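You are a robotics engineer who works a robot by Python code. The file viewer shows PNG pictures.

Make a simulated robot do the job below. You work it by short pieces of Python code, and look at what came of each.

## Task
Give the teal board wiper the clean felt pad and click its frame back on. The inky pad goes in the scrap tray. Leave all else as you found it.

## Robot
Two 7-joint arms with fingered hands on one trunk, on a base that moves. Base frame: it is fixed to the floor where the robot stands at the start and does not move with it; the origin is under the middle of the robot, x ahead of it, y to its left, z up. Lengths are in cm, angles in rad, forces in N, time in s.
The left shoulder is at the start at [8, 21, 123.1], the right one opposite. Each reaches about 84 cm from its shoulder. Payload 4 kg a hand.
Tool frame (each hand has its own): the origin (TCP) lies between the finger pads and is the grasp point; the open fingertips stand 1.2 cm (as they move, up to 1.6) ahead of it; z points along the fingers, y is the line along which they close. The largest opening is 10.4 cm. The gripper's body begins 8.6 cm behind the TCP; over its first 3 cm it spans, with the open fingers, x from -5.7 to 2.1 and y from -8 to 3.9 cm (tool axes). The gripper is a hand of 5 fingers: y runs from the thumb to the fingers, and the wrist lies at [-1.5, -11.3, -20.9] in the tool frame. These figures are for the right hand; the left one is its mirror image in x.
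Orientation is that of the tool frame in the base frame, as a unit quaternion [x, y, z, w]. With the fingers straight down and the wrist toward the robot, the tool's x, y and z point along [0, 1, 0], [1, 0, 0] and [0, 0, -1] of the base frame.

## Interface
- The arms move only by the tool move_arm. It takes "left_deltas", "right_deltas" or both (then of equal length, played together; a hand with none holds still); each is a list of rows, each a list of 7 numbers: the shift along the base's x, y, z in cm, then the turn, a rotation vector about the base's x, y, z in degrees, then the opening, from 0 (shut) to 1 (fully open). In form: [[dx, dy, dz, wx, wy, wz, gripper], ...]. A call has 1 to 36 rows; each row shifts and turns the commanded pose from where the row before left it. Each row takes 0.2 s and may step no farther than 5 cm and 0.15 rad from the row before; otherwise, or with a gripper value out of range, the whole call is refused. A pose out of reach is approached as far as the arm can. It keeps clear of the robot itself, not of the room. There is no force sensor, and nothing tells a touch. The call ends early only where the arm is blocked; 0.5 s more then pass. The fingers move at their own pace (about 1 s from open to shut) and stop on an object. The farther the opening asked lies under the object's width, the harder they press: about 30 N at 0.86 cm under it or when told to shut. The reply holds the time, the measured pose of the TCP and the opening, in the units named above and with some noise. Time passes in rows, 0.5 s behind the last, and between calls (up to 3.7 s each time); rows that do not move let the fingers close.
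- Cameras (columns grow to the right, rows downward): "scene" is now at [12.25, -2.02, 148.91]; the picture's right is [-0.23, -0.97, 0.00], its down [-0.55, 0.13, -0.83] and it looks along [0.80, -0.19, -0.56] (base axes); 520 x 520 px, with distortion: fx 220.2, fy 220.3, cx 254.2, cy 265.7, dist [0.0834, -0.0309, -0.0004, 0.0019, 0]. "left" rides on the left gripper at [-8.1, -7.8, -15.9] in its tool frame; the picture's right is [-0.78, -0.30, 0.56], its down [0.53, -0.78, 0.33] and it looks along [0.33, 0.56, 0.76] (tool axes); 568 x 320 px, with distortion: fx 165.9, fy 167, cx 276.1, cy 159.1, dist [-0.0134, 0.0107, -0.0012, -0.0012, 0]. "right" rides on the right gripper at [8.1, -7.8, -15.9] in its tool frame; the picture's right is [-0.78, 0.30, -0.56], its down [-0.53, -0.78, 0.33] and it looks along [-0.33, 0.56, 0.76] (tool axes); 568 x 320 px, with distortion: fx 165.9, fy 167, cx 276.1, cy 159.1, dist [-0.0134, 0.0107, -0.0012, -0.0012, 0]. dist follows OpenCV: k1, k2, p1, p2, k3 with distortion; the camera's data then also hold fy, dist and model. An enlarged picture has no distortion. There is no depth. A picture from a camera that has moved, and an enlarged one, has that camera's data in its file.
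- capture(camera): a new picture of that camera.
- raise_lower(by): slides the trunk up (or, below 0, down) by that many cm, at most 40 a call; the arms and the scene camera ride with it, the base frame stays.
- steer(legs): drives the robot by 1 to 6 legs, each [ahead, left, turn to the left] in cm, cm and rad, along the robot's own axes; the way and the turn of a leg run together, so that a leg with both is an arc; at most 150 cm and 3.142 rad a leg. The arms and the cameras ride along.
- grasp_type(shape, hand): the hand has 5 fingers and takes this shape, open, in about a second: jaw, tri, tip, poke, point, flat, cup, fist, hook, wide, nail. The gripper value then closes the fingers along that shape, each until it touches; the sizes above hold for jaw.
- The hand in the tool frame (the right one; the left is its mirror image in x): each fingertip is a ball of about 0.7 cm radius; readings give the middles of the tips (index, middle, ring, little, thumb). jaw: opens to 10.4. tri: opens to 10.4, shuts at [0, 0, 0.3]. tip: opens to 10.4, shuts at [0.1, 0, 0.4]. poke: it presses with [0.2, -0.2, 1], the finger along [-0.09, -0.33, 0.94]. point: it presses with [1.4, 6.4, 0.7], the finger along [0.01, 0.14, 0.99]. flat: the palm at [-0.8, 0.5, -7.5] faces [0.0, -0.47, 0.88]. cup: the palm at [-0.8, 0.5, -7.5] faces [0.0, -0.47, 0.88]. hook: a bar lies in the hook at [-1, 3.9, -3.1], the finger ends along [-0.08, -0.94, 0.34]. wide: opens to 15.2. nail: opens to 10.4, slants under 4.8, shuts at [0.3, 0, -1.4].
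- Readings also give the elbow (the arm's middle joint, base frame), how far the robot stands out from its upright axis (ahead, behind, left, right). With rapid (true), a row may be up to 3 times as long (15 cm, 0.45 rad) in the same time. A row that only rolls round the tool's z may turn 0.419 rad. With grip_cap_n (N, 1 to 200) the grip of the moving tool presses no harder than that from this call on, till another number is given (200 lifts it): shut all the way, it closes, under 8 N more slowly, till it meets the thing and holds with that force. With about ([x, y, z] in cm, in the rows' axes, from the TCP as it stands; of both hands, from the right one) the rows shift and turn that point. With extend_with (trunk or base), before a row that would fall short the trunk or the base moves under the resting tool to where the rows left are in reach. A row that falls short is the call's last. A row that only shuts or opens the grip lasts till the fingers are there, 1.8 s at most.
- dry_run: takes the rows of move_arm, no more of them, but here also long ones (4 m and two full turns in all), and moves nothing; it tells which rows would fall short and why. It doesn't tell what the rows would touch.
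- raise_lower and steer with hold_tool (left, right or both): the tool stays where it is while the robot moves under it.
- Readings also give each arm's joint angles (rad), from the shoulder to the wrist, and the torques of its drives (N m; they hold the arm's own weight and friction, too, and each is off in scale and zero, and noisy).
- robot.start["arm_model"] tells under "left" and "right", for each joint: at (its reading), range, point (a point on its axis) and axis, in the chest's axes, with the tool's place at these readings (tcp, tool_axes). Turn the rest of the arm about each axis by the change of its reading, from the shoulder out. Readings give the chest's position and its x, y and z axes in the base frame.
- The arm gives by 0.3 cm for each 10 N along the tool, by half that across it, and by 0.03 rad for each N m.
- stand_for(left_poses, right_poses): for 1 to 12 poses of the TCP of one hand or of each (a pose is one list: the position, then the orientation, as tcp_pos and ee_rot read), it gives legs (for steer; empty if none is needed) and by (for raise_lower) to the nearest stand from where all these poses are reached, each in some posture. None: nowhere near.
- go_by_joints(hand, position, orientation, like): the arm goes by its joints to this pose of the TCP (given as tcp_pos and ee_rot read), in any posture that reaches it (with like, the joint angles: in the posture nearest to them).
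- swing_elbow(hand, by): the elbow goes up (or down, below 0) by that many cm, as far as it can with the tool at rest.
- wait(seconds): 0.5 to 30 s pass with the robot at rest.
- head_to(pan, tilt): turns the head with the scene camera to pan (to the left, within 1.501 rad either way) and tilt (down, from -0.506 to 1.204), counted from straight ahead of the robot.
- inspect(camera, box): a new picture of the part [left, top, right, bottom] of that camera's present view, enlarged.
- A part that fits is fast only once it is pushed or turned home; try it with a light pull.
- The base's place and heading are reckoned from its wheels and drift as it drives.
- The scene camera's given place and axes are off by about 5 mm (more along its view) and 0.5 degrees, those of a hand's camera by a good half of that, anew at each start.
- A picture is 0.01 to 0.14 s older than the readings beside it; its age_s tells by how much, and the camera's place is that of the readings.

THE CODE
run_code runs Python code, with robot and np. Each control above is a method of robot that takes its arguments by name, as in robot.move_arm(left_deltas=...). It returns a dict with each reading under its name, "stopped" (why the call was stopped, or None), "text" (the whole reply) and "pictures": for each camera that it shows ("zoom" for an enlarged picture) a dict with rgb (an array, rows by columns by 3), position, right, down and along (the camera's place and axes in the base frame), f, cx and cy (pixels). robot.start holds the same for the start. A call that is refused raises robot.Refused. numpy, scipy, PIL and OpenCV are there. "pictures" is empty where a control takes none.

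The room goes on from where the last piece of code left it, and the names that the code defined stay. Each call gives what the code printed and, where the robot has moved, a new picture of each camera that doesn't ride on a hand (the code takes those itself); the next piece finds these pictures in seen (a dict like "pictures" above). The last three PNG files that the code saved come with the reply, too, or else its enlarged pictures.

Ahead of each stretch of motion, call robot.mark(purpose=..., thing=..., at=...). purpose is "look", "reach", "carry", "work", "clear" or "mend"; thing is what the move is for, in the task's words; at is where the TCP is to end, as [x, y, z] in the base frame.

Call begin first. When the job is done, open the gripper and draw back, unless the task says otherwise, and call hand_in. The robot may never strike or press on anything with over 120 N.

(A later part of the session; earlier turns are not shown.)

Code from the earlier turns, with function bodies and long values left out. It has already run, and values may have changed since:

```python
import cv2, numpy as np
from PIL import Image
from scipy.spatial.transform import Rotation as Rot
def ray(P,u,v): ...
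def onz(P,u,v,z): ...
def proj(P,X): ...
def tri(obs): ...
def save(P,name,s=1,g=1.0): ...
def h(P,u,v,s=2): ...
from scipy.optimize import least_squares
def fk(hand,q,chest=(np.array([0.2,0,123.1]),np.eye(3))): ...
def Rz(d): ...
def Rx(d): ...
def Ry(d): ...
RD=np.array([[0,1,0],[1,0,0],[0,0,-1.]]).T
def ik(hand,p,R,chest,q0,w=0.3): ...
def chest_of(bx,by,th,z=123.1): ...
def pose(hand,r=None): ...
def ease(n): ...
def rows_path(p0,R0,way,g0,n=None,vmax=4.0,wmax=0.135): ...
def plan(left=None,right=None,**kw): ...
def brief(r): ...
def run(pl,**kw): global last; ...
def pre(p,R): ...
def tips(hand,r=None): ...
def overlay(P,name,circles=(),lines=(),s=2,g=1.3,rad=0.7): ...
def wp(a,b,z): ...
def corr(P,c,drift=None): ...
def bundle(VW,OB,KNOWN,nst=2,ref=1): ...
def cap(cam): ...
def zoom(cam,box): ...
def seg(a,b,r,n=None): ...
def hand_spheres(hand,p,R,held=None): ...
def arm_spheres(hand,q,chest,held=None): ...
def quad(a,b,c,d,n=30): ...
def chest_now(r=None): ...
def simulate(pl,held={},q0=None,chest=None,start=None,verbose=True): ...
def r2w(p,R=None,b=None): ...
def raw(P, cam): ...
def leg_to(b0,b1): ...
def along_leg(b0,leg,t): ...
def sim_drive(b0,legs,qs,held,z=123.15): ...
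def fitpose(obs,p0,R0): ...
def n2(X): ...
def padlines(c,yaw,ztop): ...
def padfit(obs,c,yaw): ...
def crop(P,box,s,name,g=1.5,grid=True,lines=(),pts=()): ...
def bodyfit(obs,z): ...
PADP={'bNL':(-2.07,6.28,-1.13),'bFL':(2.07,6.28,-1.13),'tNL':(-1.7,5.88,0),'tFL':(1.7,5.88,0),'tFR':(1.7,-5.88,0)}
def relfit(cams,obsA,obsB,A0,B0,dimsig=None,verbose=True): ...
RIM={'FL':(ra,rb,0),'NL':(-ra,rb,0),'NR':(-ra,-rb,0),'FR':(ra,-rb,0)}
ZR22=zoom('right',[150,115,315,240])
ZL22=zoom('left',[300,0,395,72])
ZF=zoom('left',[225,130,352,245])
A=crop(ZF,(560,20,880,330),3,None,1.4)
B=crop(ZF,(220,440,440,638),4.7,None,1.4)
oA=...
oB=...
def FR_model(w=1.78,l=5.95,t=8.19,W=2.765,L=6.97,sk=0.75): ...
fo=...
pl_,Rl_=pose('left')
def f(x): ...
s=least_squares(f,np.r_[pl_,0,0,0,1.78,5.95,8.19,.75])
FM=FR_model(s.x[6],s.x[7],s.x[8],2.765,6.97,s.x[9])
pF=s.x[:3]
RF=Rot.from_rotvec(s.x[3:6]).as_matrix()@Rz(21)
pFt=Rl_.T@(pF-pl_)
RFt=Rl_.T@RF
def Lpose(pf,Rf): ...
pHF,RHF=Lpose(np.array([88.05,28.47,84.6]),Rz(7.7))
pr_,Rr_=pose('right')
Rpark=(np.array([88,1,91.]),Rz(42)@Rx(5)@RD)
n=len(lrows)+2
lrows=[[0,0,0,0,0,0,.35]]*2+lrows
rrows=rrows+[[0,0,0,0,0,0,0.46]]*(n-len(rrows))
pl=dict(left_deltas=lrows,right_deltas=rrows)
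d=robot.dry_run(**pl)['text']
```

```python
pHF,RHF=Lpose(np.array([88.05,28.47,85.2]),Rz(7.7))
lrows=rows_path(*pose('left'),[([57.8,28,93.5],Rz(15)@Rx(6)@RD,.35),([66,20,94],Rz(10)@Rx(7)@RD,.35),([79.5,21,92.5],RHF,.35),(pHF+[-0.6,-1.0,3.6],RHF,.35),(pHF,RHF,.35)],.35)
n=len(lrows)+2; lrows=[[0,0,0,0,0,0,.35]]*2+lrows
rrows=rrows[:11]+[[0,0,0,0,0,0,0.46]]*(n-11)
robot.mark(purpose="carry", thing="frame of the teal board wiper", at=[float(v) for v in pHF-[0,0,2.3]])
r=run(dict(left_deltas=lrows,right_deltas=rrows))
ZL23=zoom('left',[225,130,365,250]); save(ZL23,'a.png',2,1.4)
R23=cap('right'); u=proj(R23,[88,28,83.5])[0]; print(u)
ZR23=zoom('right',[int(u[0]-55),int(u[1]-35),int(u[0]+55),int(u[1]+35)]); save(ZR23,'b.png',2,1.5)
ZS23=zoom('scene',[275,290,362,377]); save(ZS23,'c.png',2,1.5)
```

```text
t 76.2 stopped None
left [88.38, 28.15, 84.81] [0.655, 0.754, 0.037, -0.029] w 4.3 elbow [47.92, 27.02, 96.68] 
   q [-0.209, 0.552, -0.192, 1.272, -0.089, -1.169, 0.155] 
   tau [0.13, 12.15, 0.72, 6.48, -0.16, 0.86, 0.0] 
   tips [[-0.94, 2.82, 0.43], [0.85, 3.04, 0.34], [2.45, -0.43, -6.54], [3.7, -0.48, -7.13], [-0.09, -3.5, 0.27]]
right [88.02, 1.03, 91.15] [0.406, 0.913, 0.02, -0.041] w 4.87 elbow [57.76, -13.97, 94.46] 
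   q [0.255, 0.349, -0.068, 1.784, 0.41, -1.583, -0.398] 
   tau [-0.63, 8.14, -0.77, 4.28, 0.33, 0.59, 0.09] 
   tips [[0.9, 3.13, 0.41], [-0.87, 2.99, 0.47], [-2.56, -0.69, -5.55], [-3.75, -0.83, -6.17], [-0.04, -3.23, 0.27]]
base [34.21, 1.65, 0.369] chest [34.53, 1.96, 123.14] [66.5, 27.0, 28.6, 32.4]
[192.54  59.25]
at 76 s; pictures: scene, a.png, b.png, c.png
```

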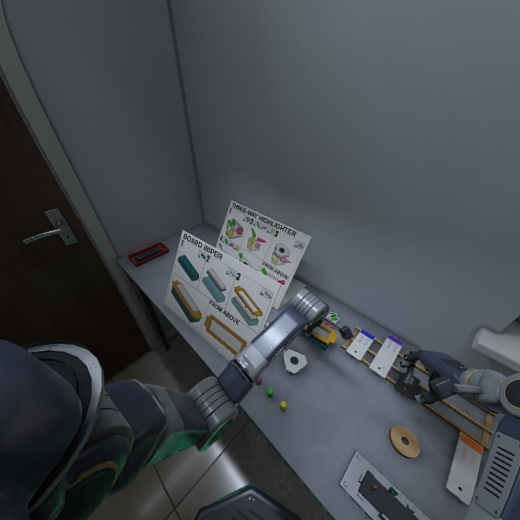

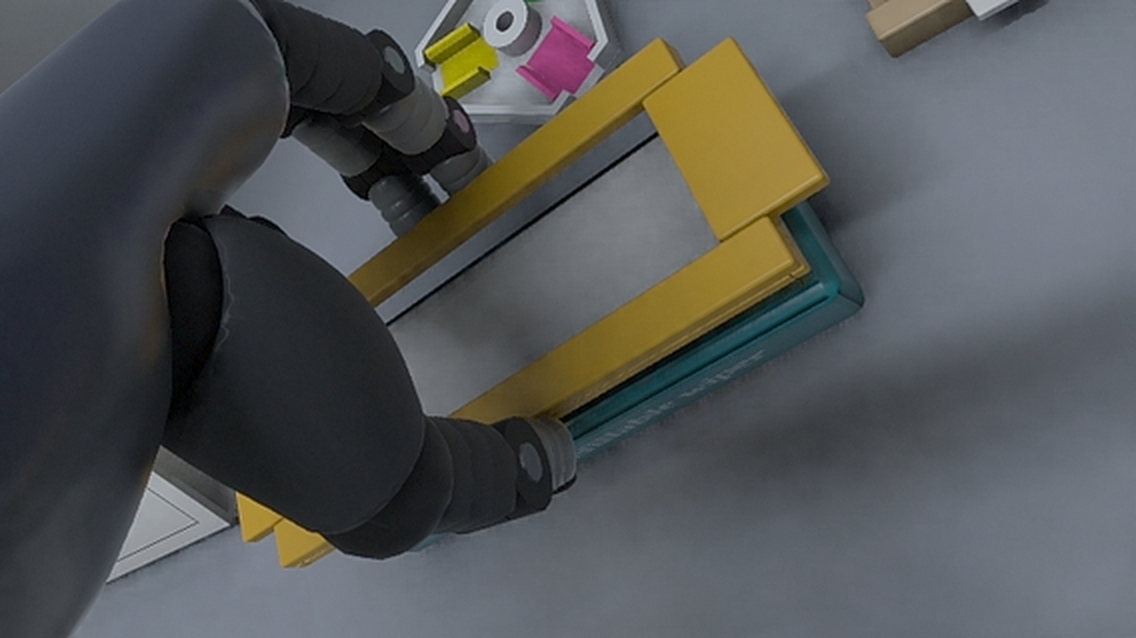

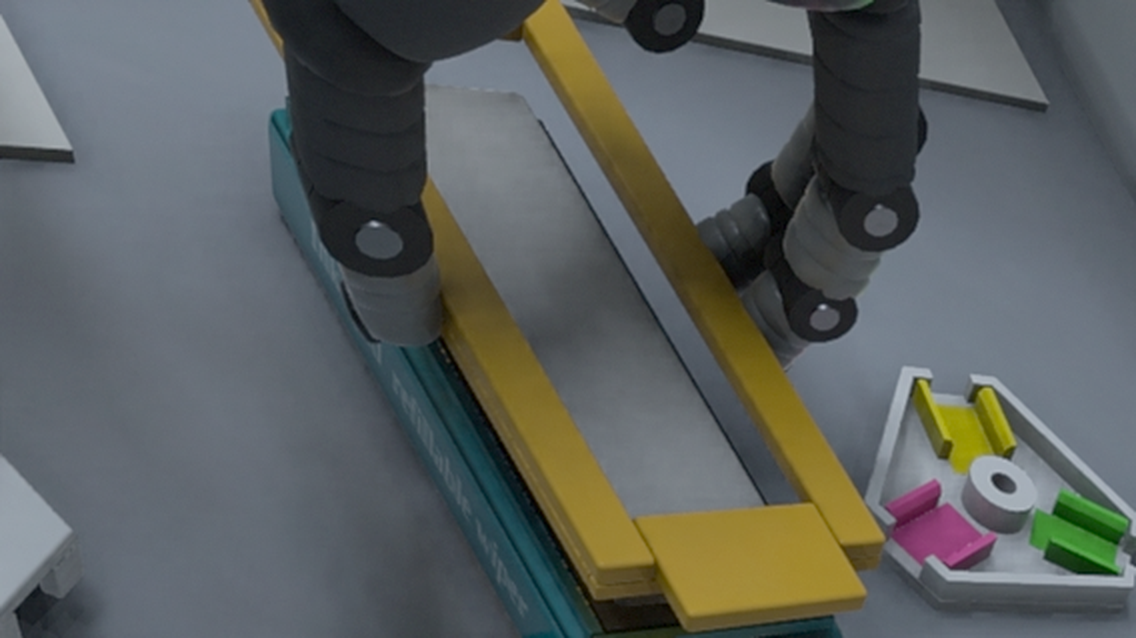

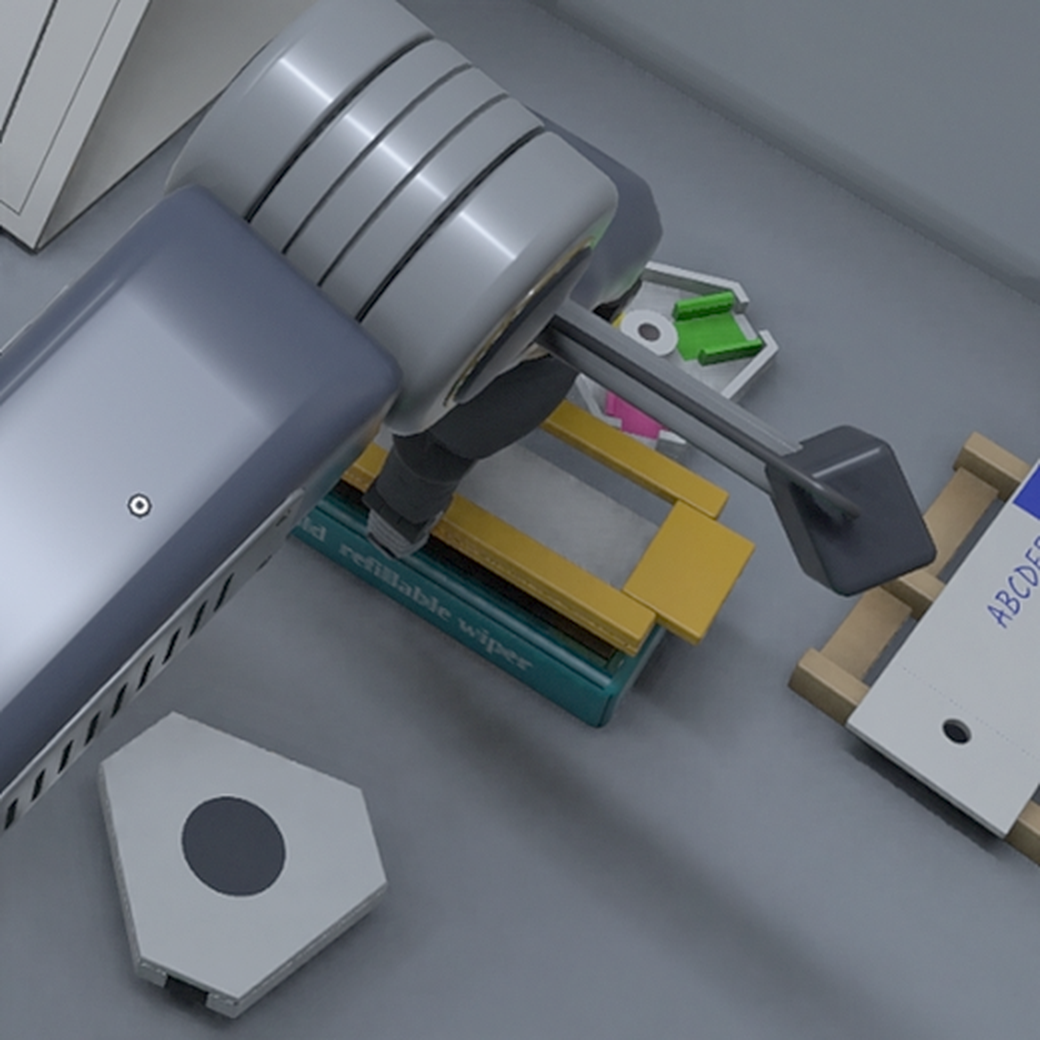

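```python
ZR23b=zoom('right',[150,55,245,115]); ZR23a=zoom('right',[125,15,220,68])
A=crop(ZL23,(610,20,880,330),3.2,None,1.6); B=crop(ZL23,(220,440,440,638),5,None,1.6); Image.fromarray(np.hstack([A[:985],B[:985]])).save('a.png')
Image.fromarray(np.vstack([crop(ZR23a,(0,0,1136,638),1,None,1.7,grid=False),crop(ZR23b,(0,0,1136,638),1,None,1.7,grid=False)])).save('b.png')
crop(ZS23,(540,470,780,740),4,'c.png',1.7)
```

```text
at 76 s; pictures: a.png, b.png, c.png
```

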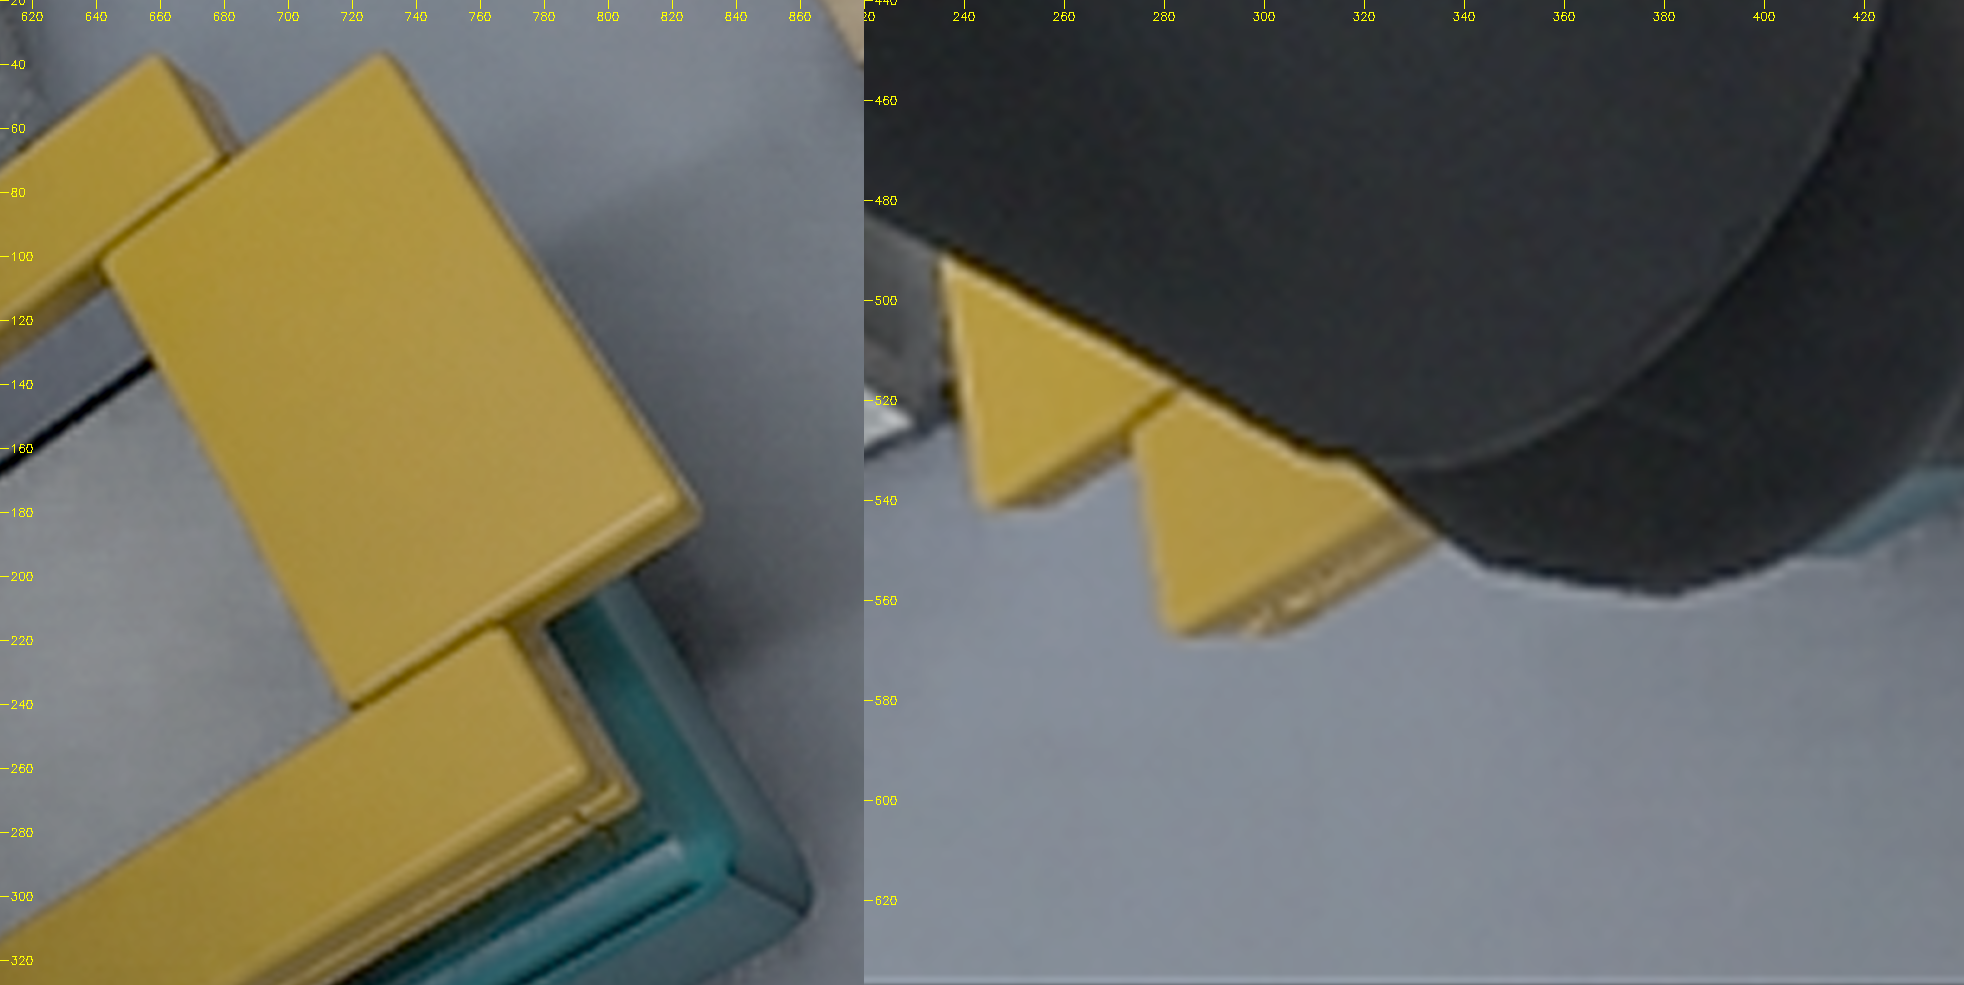

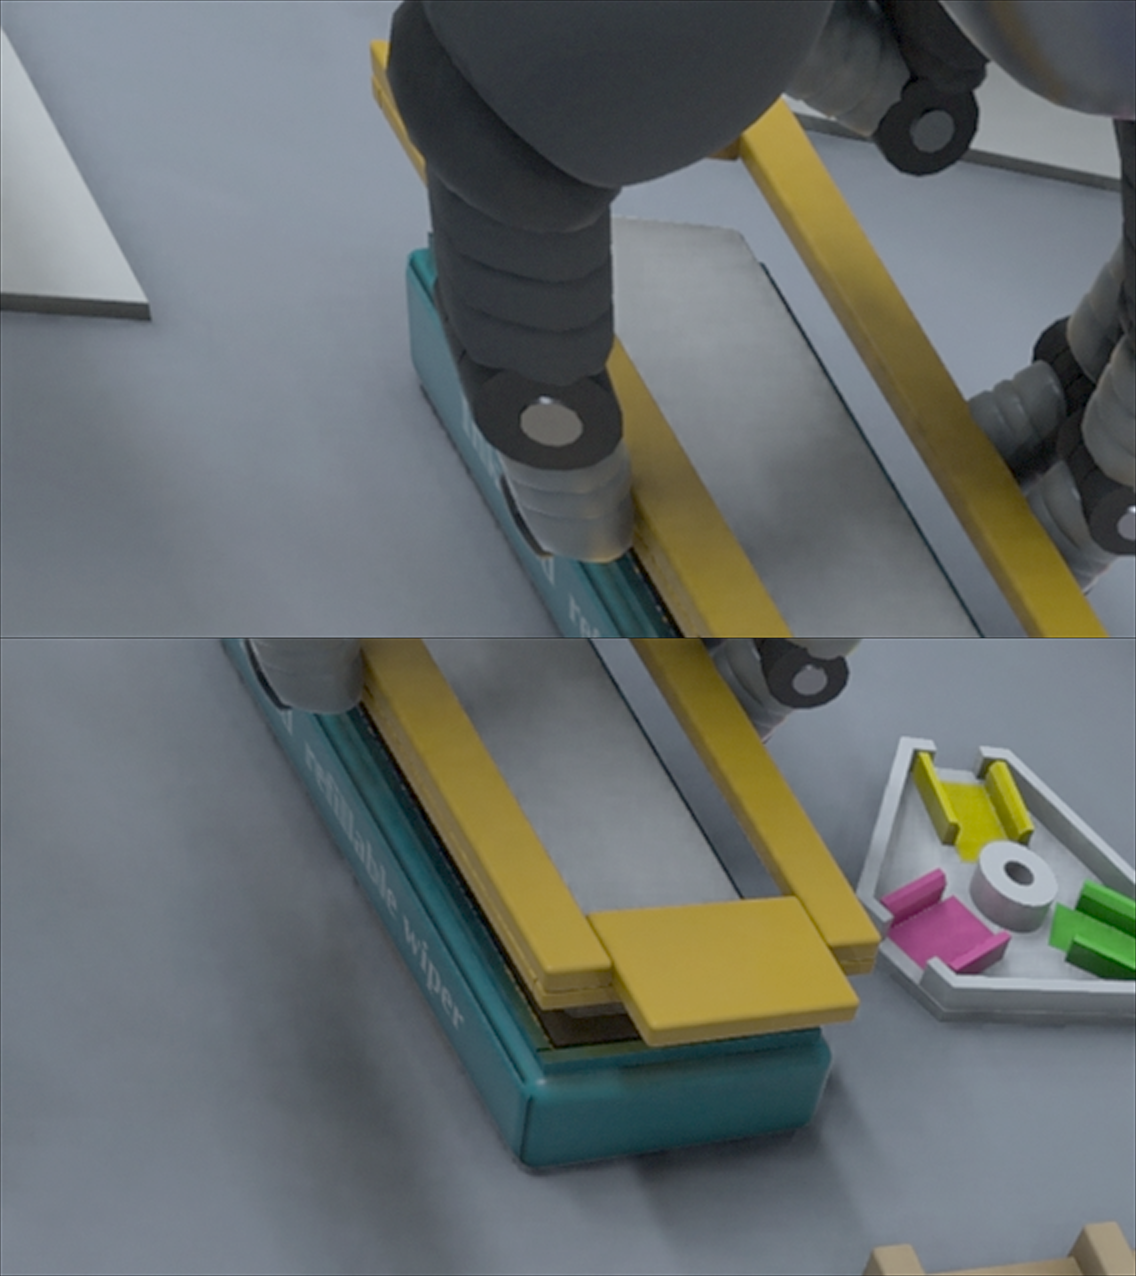

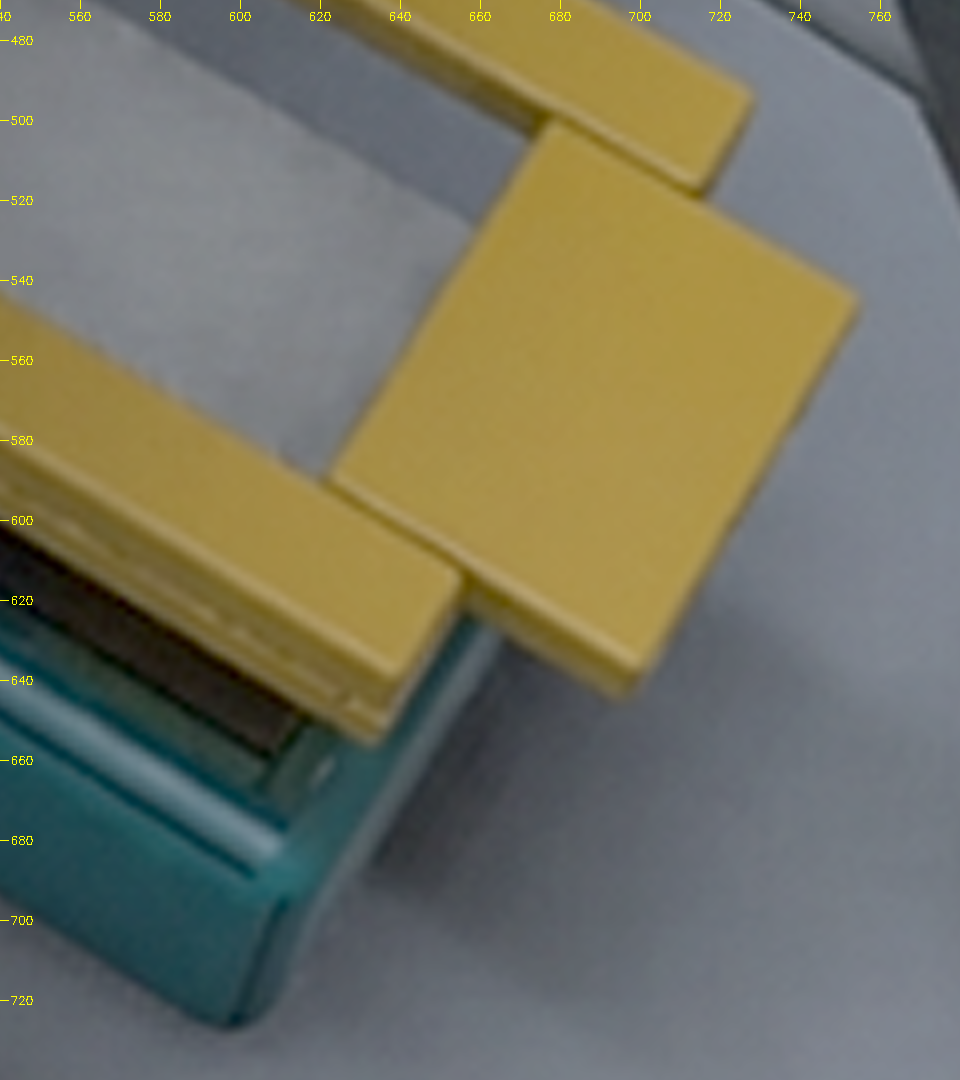

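```python
def inb(X): return tuple(Rz(-0.3)@np.array(X)+[0,-0.04,1.11])
FE=(inb(PADP['tFL']),inb(PADP['tFR']))
def FE_(): return (np.array(FE)+[-0.03,0,-0.03]).tolist()
oA=[('L',FE_(),(610,168.5)),('L',FE_(),(658,136)),('L',FE_(),(410,310.5)),
    ('Rb',RIM['NR'],(541,424)),('Rb',RIM['FR'],(822,392)),('Rb',inb(PADP['bNR']),(553,407)),('Rb',FE_(),(737,259)),
    ('Ra',inb(PADP['tFL']),(741,229)),('Ra',RIM['NL'],(428,234)),('Ra',FE_(),(976,636)),
    ('S',RIM['NR'],(612,674)),('S',inb(PADP['bNR']),(608,658)),('S',FE_(),(570,476)),('S',FE_(),(658,526))]
fl={'railFR':(660,36),'tabRF':(730,35),'tabRN':(822,173),'winFR':(641,101),'winNR':(719,241),'railNR':(794,261),'inNR':(768,213),'skNR':(811,269),'tabLN':(243,542),'railNL':(280,567),'inNL':(273,524),'skNL':(306,567)}
frb={'railNR':(544,337),'skNR':(539,371),'railFR':(879,303),'tabRN':(652,396),'tabRF':(858,368),'winNR':(587,276),'winFR':(797,259)}
fra={'railNL':(370,42),'winFL':(739,137)}
fs={'railFR':(729,493),'railNR':(640,639),'tabRF':(755,543),'tabRN':(701,635),'winFR':(678,498),'winNR':(622,589),'skNR':(633,657)}
oB=[(c,FM[k],uv) for c,dd in (('L',fl),('Rb',frb),('Ra',fra),('S',fs)) for k,uv in dd.items()]
def relfit2(cams,groups,obsA,obsB,A0,B0,priorA=None):
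    names=sorted(set(groups.values()))
    def un(x):
        pA=np.array([x[0],x[1],A0[2]+x[9]]); RA=Rz(x[2]); pB=x[3:6]; RB=Rot.from_rotvec(x[6:9]).as_matrix()@B0[1]
        V={n:corr(cams[n],x[10+6*names.index(groups[n]):16+6*names.index(groups[n])]) for n in cams}
        return pA,RA,pB,RB,V
    def res(obs,p,R,V):
        out=[]
        for c,X,uv in obs:
            X=np.array(X,float); U=(proj(V[c],np.atleast_2d(X)@R.T+p)+.5)*2-.5
            if X.ndim==1: out.append(U[0]-uv)
            else:
                t=U[1]-U[0]; t/=np.linalg.norm(t); d=np.array(uv)-U[0]; out.append(np.array([t[0]*d[1]-t[1]*d[0]]))
        return out
    def f(x):
        pA,RA,pB,RB,V=un(x)
        return np.concatenate([*[r/1.3 for r in res(obsA,pA,RA,V)+res(obsB,pB,RB,V)],x[10:]/np.tile([.15,.15,.15,.004,.004,.004],len(names)),[x[9]/0.1],(x[:3]-[A0[0],A0[1],A0[3]])/np.array(priorA or [9,9,9.])])
    s=least_squares(f,np.r_[A0[0],A0[1],A0[3],B0[0],0,0,0,0,np.zeros(6*len(names))],loss='soft_l1',f_scale=1.5,x_scale='jac')
    pA,RA,pB,RB,V=un(s.x)
    print('resA',[np.round(r,1).tolist() for r in res(obsA,pA,RA,V)]);print('resB',[np.round(r,1).tolist() for r in res(obsB,pB,RB,V)])
    print('A',pA,round(s.x[2],2),'B',pB,'rel',RA.T@(pB-pA),'rel euler ZXY',Rot.from_matrix(RA.T@RB).as_euler('ZXY',degrees=True))
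    return pA,RA,pB,RB,V
pA,RA,pB,RB,V=relfit2({'L':ZL23,'Rb':ZR23b,'Ra':ZR23a,'S':ZS23},{'L':'L','Rb':'R','Ra':'R','S':'S'},oA,oB,(88.05,28.5,82.45,7.9),(np.array([88.05,28.5,85.2]),Rz(7.7)),[.2,.2,.4])
pl_,Rl_=pose('left'); print('pred',pl_+Rl_@pFt,Rot.from_matrix(Rl_@RFt).as_euler('ZXY',degrees=True)); print('tips in frame',(tips('left')-pB)@RB)
```

```text
resA [[-1.5], [-0.7], [0.7], [1.4, 1.0], [-3.0, -0.1], [0.5, 0.3], [-1.0], [2.1, 0.8], [-2.2, -1.2], [0.4], [1.0, -1.4], [-1.0, -0.8], [1.8], [-0.4]]
resB [[0.3, 0.1], [-1.3, 0.4], [0.4, 3.5], [1.1, -1.3], [1.1, 0.3], [0.3, -1.7], [-1.9, -0.8], [-0.3, -0.5], [0.4, 0.8], [-0.3, 0.3], [-0.4, 0.3], [-0.3, -1.2], [3.6, -1.8], [3.4, 2.7], [0.2, 0.5], [-2.3, -6.3], [0.6, -3.0], [-3.6, 0.8], [-1.2, 1.5], [-0.4, 0.1], [0.9, -0.2], [-0.2, 0.6], [0.6, 0.1], [-0.5, -0.3], [-2.0, 1.8], [0.6, 0.9], [-0.3, 1.3], [0.9, -1.0]]
A [88.01 28.43 82.49] 7.83 B [87.97 28.42 84.92] rel [-0.04 -0.01  2.43] rel euler ZXY [ 0.42 -0.01  0.  ]
pred [88.18 28.44 85.26] [ 7.37 -0.08  0.09]
tips in frame [[ 3.19 -1.23 -0.57]
 [ 3.42  0.54 -0.32]
 [-0.17  1.51  6.62]
 [-0.23  2.7   7.32]
 [-3.13 -0.37 -0.45]]
at 76 s; pictures: none, as the robot has not moved
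```

```python
rows=[[0.02,-0.01,-0.25,0,0,-0.3,.35],[0.02,-0.01,-0.3,0,0,-0.25,.35],[0,0,-0.17,0,0,0,.35]]
r=run(dict(left_deltas=rows))
ZL24=zoom('left',[225,130,365,250]); ZR24b=zoom('right',[150,55,245,115]); ZR24a=zoom('right',[125,15,220,68]); ZS24=zoom('scene',[275,290,362,377])
save(ZL24,'a.png',2,1.6)
Image.fromarray(np.vstack([crop(ZR24a,(0,0,1136,638),1,None,1.7,grid=False),crop(ZR24b,(0,0,1136,638),1,None,1.7,grid=False)])).save('b.png')
crop(ZS24,(540,470,780,740),4,'c.png',1.7)
```

```text
t 77.2 stopped None
left [88.38, 28.14, 84.1] [0.658, 0.752, 0.036, -0.03] w 4.29 elbow [47.52, 26.69, 96.81] 
   q [-0.208, 0.546, -0.192, 1.253, -0.084, -1.145, 0.147] 
   tau [0.19, 11.37, 0.57, 6.39, -0.16, 1.02, 0.03] 
   tips [[-0.94, 2.82, 0.43], [0.85, 3.04, 0.34], [2.45, -0.43, -6.54], [3.7, -0.48, -7.13], [-0.09, -3.5, 0.27]]
right [88.01, 1.03, 91.16] [0.406, 0.913, 0.02, -0.041] w 4.87 elbow [57.76, -13.97, 94.46] 
   q [0.255, 0.349, -0.068, 1.784, 0.41, -1.583, -0.398] 
   tau [-0.6, 8.11, -0.65, 4.42, 0.37, 0.58, 0.11] 
   tips [[0.9, 3.13, 0.41], [-0.87, 2.99, 0.47], [-2.56, -0.69, -5.55], [-3.75, -0.83, -6.17], [-0.04, -3.23, 0.27]]
base [34.21, 1.65, 0.369] chest [34.53, 1.96, 123.14] [66.6, 27.0, 28.6, 32.4]
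at 77 s; pictures: scene, a.png, b.png, c.png
```

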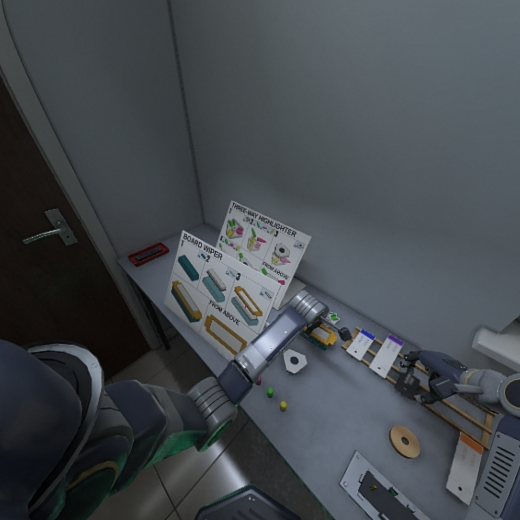

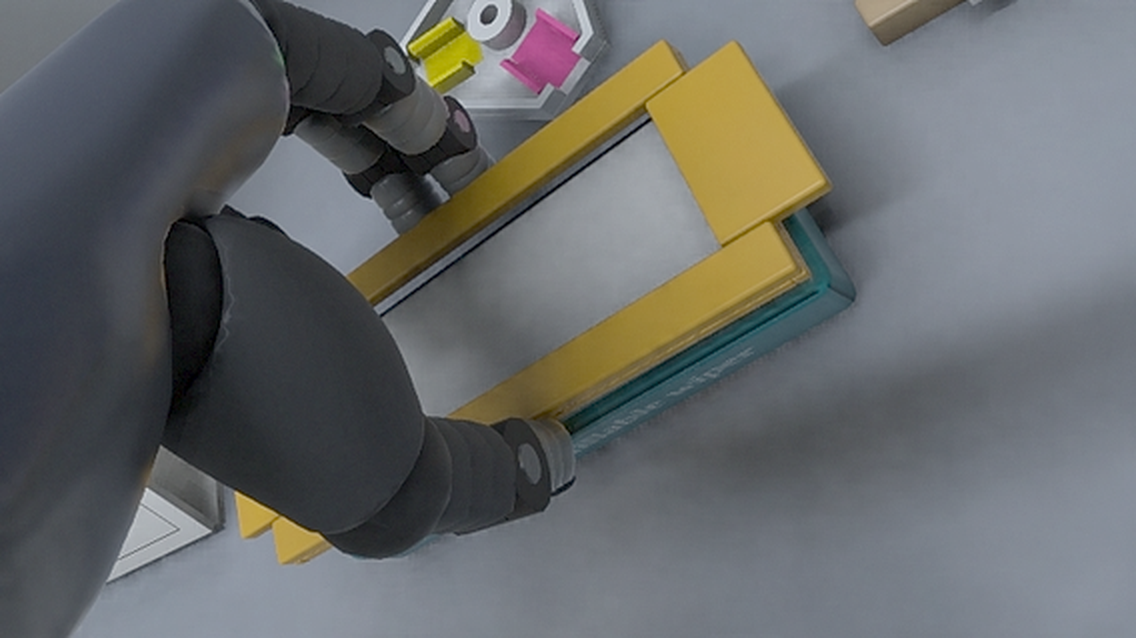

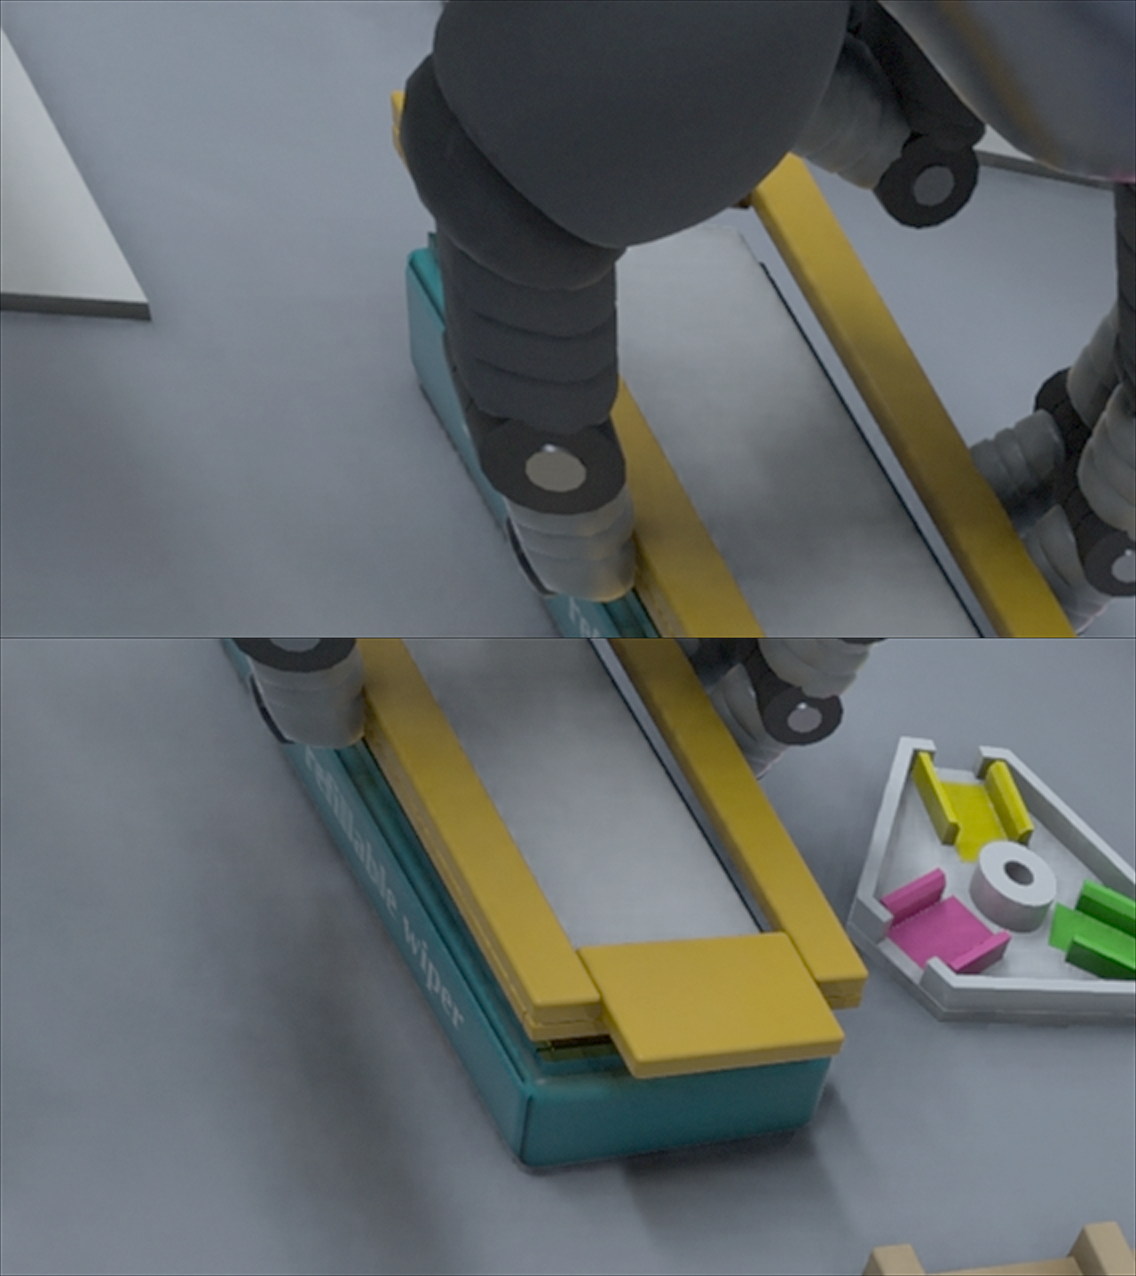

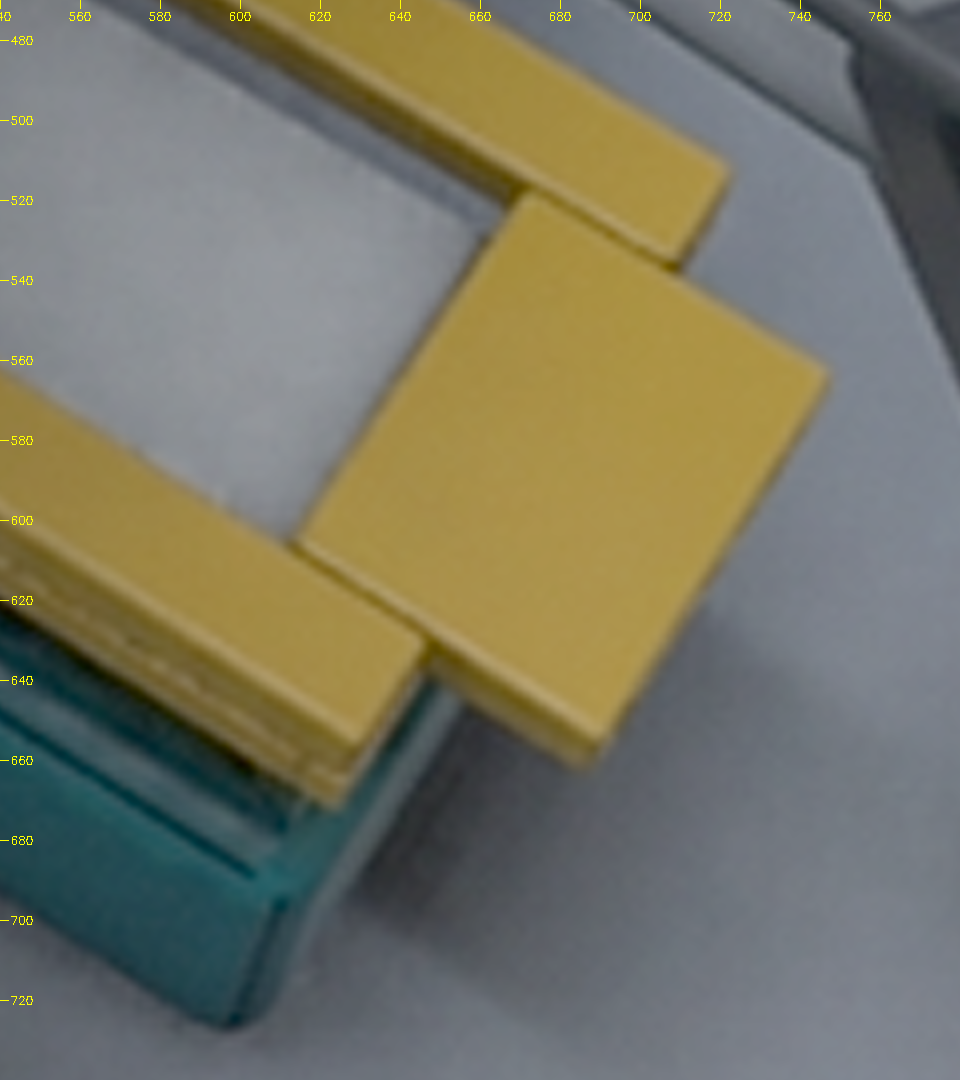

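```python
oA2=[o for o in oA if o[0]!='L']+[('L',FE_(),(648,121.5)),('L',FE_(),(500,229)),('L',FE_(),(390,310))]
fl={'railFR':(664,39),'tabRF':(734,39),'tabRN':(825,178),'winFR':(645,105),'winNR':(722,245),'railNR':(796,265),'skNR':(813,274),'tabLN':(241,539),'railNL':(278,564),'skNL':(303,564)}
frb={'railNR':(533,367),'skNR':(529,402),'railFR':(867,338),'tabRN':(640,425),'tabRF':(844,402),'winNR':(578,311),'winFR':(786,294)}
fra={'railNL':(390,92),'winFL':(749,188)}
fs={'railFR':(723,513),'railNR':(631,656),'tabRF':(748,563),'tabRN':(693,653),'winFR':(672,517),'winNR':(614,605),'skNR':(624,673)}
oB2=[(c,FM[k],uv) for c,dd in (('L',fl),('Rb',frb),('Ra',fra),('S',fs)) for k,uv in dd.items()]
pA,RA,pB,RB,V=relfit2({'L':ZL24,'Rb':ZR24b,'Ra':ZR24a,'S':ZS24},{'L':'L','Rb':'R','Ra':'R','S':'S'},oA2,oB2,(88.05,28.5,82.45,7.9),(np.array([88.0,28.5,84.2]),Rz(7.7)),[.2,.2,.4])
A=crop(ZL24,(360,20,880,340),2.2,'a.png',1.7)
```

```text
resA [[1.6, 0.6], [-2.8, -0.4], [0.7, -0.1], [-0.7], [2.1, 1.1], [-2.3, -0.9], [0.7], [1.0, -0.8], [-0.9, -0.2], [1.5], [-0.8], [-1.8], [-0.9], [0.7]]
resB [[0.7, -0.3], [-0.8, -0.1], [0.1, 3.5], [0.6, -2.9], [-0.3, -0.0], [-0.2, -0.9], [-0.8, -0.5], [0.5, 0.6], [-0.7, 0.6], [0.4, -0.5], [4.7, 0.0], [3.3, 2.0], [-0.4, 1.5], [-3.0, -3.4], [0.5, -2.3], [-3.2, -0.8], [-0.8, 2.5], [-1.1, 0.2], [1.6, -0.5], [0.0, 0.4], [0.6, -0.7], [-0.6, -0.5], [-3.1, 1.4], [0.8, 0.5], [-0.1, 1.7], [0.7, -0.8]]
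A [88.04 28.39 82.51] 7.81 B [88.07 28.38 84.2 ] rel [ 0.04 -0.01  1.7 ] rel euler ZXY [-0.66  0.17  0.52]
at 77 s; pictures: a.png
```

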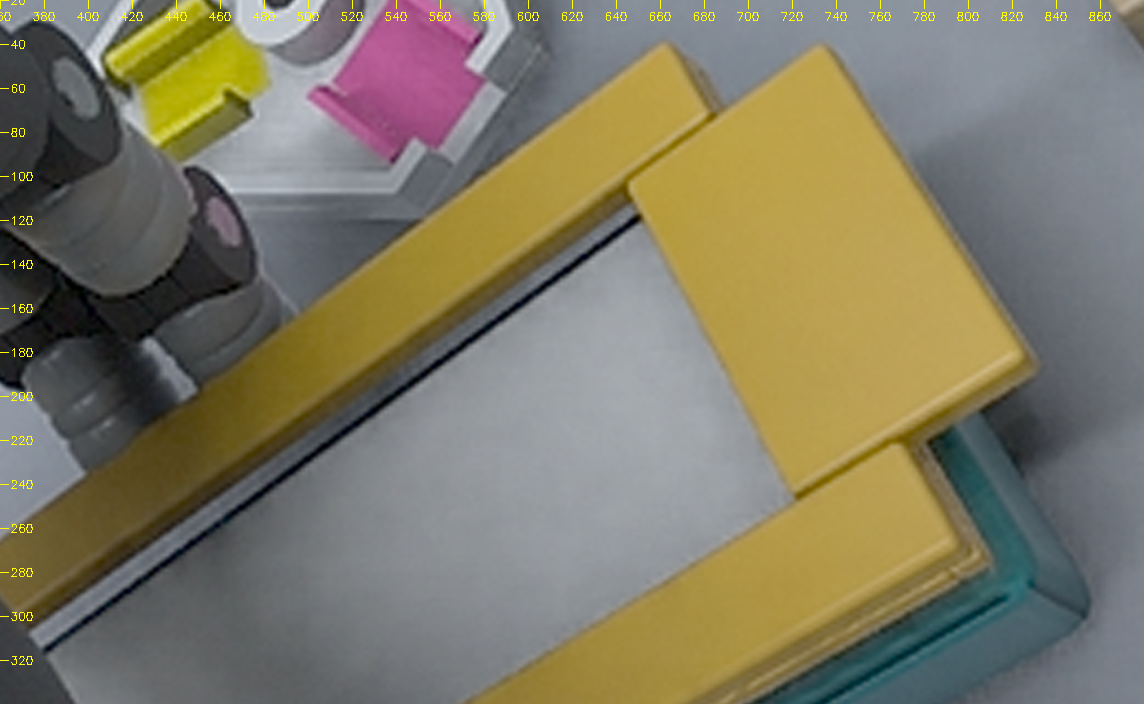

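```python
rows=[[-0.04,0,-0.05,0,0,0.35,.35],[0,0,-0.2,0,0,0,.35],[0,0,-0.25,0,0,0,.35],[0,0,-0.25,0,0,0,.35]]
r=run(dict(left_deltas=rows))
ZL25=zoom('left',[225,130,365,250]); ZR25b=zoom('right',[150,55,245,115]); ZR25a=zoom('right',[125,15,220,68])
save(ZL25,'a.png',2,1.6)
Image.fromarray(np.vstack([crop(ZR25a,(0,0,1136,638),1,None,1.7,grid=False),crop(ZR25b,(0,0,1136,638),1,None,1.7,grid=False)])).save('b.png')
```

```text
t 78.5 stopped None
left [88.37, 28.05, 83.27] [0.654, 0.755, 0.04, -0.031] w 4.29 elbow [47.45, 26.88, 96.65] 
   q [-0.213, 0.534, -0.195, 1.243, -0.103, -1.121, 0.166] 
   tau [-0.11, 11.35, 0.47, 6.92, -0.27, 1.05, 0.1] 
   tips [[-0.94, 2.82, 0.43], [0.85, 3.04, 0.34], [2.45, -0.43, -6.54], [3.7, -0.48, -7.13], [-0.09, -3.5, 0.27]]
right [88.02, 1.03, 91.16] [0.406, 0.913, 0.02, -0.041] w 4.87 elbow [57.76, -13.97, 94.46] 
   q [0.255, 0.349, -0.068, 1.784, 0.41, -1.583, -0.398] 
   tau [-0.46, 7.86, -0.75, 4.29, 0.35, 0.59, 0.12] 
   tips [[0.9, 3.13, 0.41], [-0.87, 2.99, 0.47], [-2.56, -0.69, -5.55], [-3.75, -0.83, -6.17], [-0.04, -3.23, 0.27]]
base [34.21, 1.65, 0.369] chest [34.53, 1.96, 123.14] [66.5, 27.0, 28.6, 32.4]
at 78 s; pictures: scene, a.png, b.png
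```

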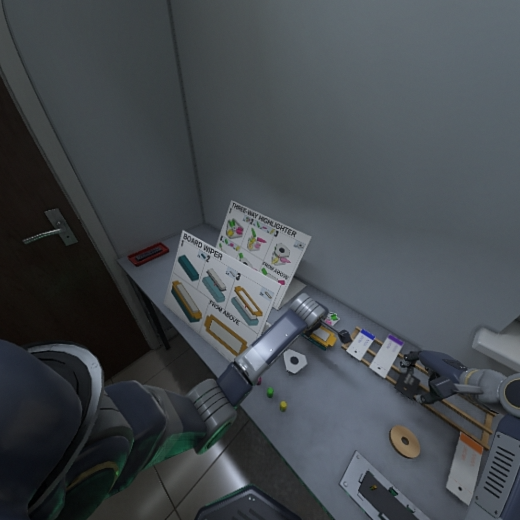

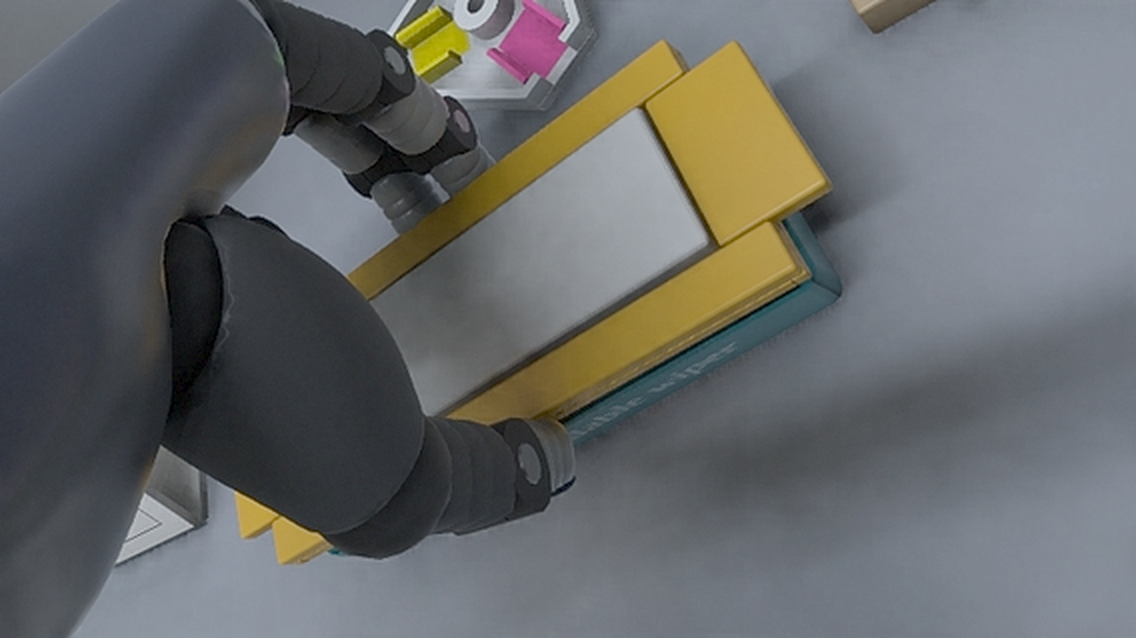

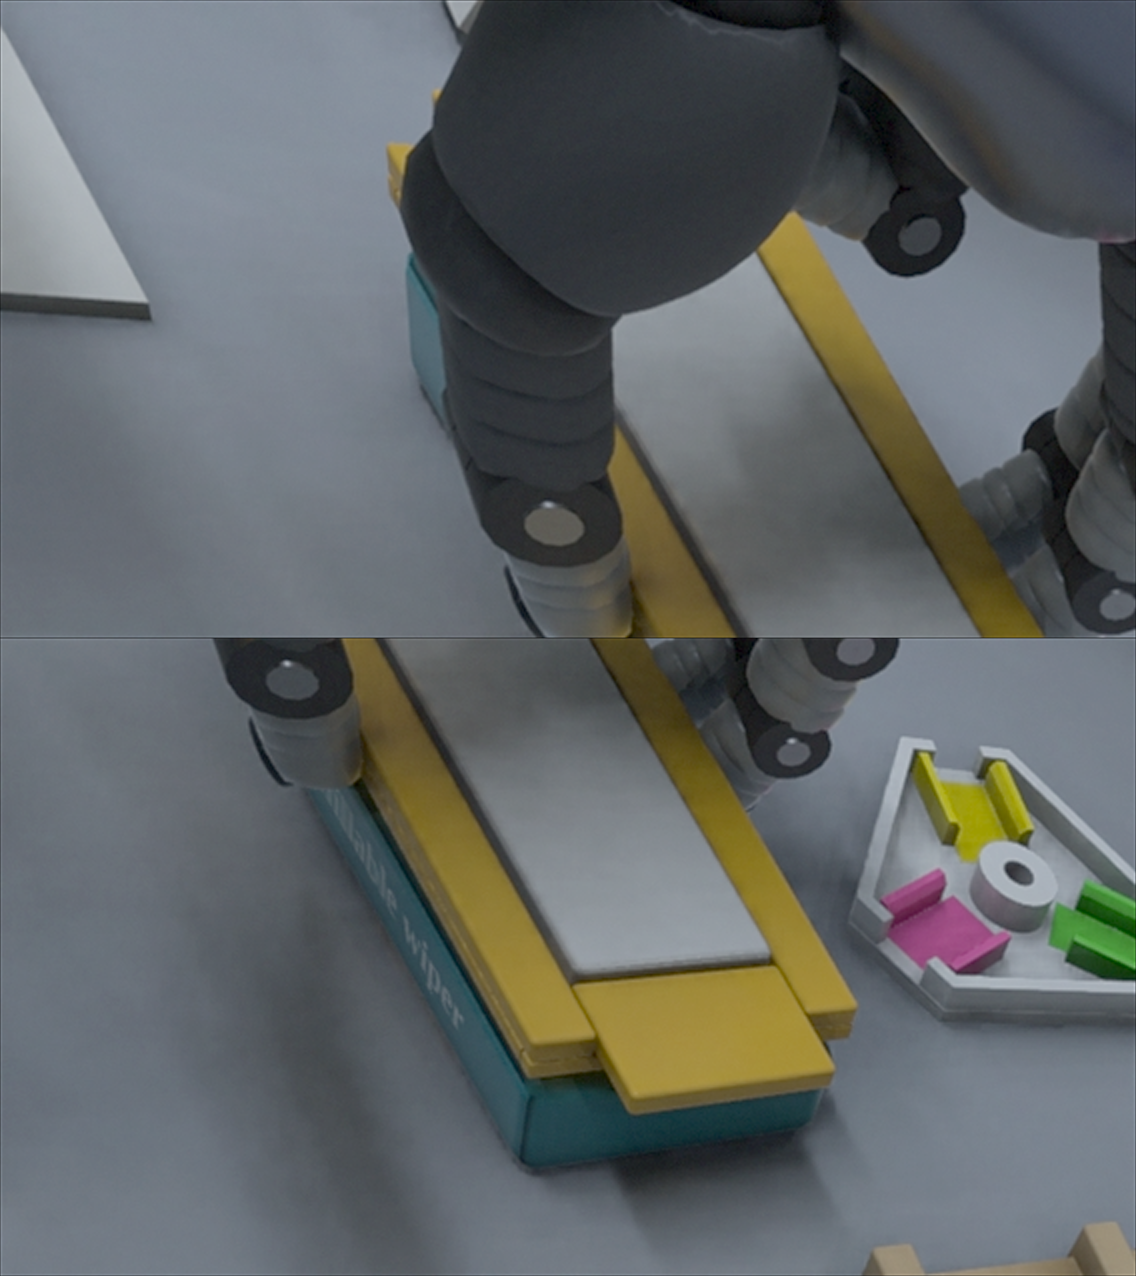

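```python
robot.mark(purpose="work", thing="frame of the teal board wiper", at=[88.37,28.05,82.8])
rows=[[0,0,dz,0,0,0,.35] for dz in (-0.25,-0.25,-0.3,-0.3,-0.25)]
r=run(dict(left_deltas=rows))
ZL26=zoom('left',[225,130,365,250]); ZR26b=zoom('right',[150,55,245,115]); ZR26a=zoom('right',[125,15,220,68]); ZS26=zoom('scene',[275,290,362,377])
save(ZL26,'a.png',2,1.6)
Image.fromarray(np.vstack([crop(ZR26a,(0,0,1136,638),1,None,1.7,grid=False),crop(ZR26b,(0,0,1136,638),1,None,1.7,grid=False)])).save('b.png')
crop(ZS26,(540,470,780,740),4,'c.png',1.7)
```

```text
t 79.7 stopped None
left [88.42, 28.17, 82.61] [0.654, 0.755, 0.042, -0.027] w 4.34 elbow [47.33, 26.96, 96.19] 
   q [-0.213, 0.529, -0.195, 1.222, -0.106, -1.091, 0.171] 
   tau [0.73, 6.34, 0.34, 2.09, -0.03, 0.19, -0.05] 
   tips [[-0.94, 2.82, 0.43], [0.79, 3.01, 0.24], [2.45, -0.43, -6.54], [3.7, -0.48, -7.13], [-0.04, -3.5, 0.34]]
right [87.96, 1.03, 91.1] [0.406, 0.913, 0.021, -0.041] w 4.87 elbow [57.76, -13.97, 94.46] 
   q [0.255, 0.349, -0.068, 1.782, 0.41, -1.581, -0.398] 
   tau [-0.72, 8.43, -0.83, 4.05, 0.32, 0.64, 0.15] 
   tips [[0.9, 3.13, 0.41], [-0.87, 2.99, 0.47], [-2.56, -0.69, -5.55], [-3.75, -0.83, -6.17], [-0.04, -3.23, 0.27]]
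base [34.21, 1.65, 0.369] chest [34.4, 1.9, 123.23] [66.5, 27.0, 28.6, 32.4]
at 80 s; pictures: scene, a.png, b.png, c.png
```

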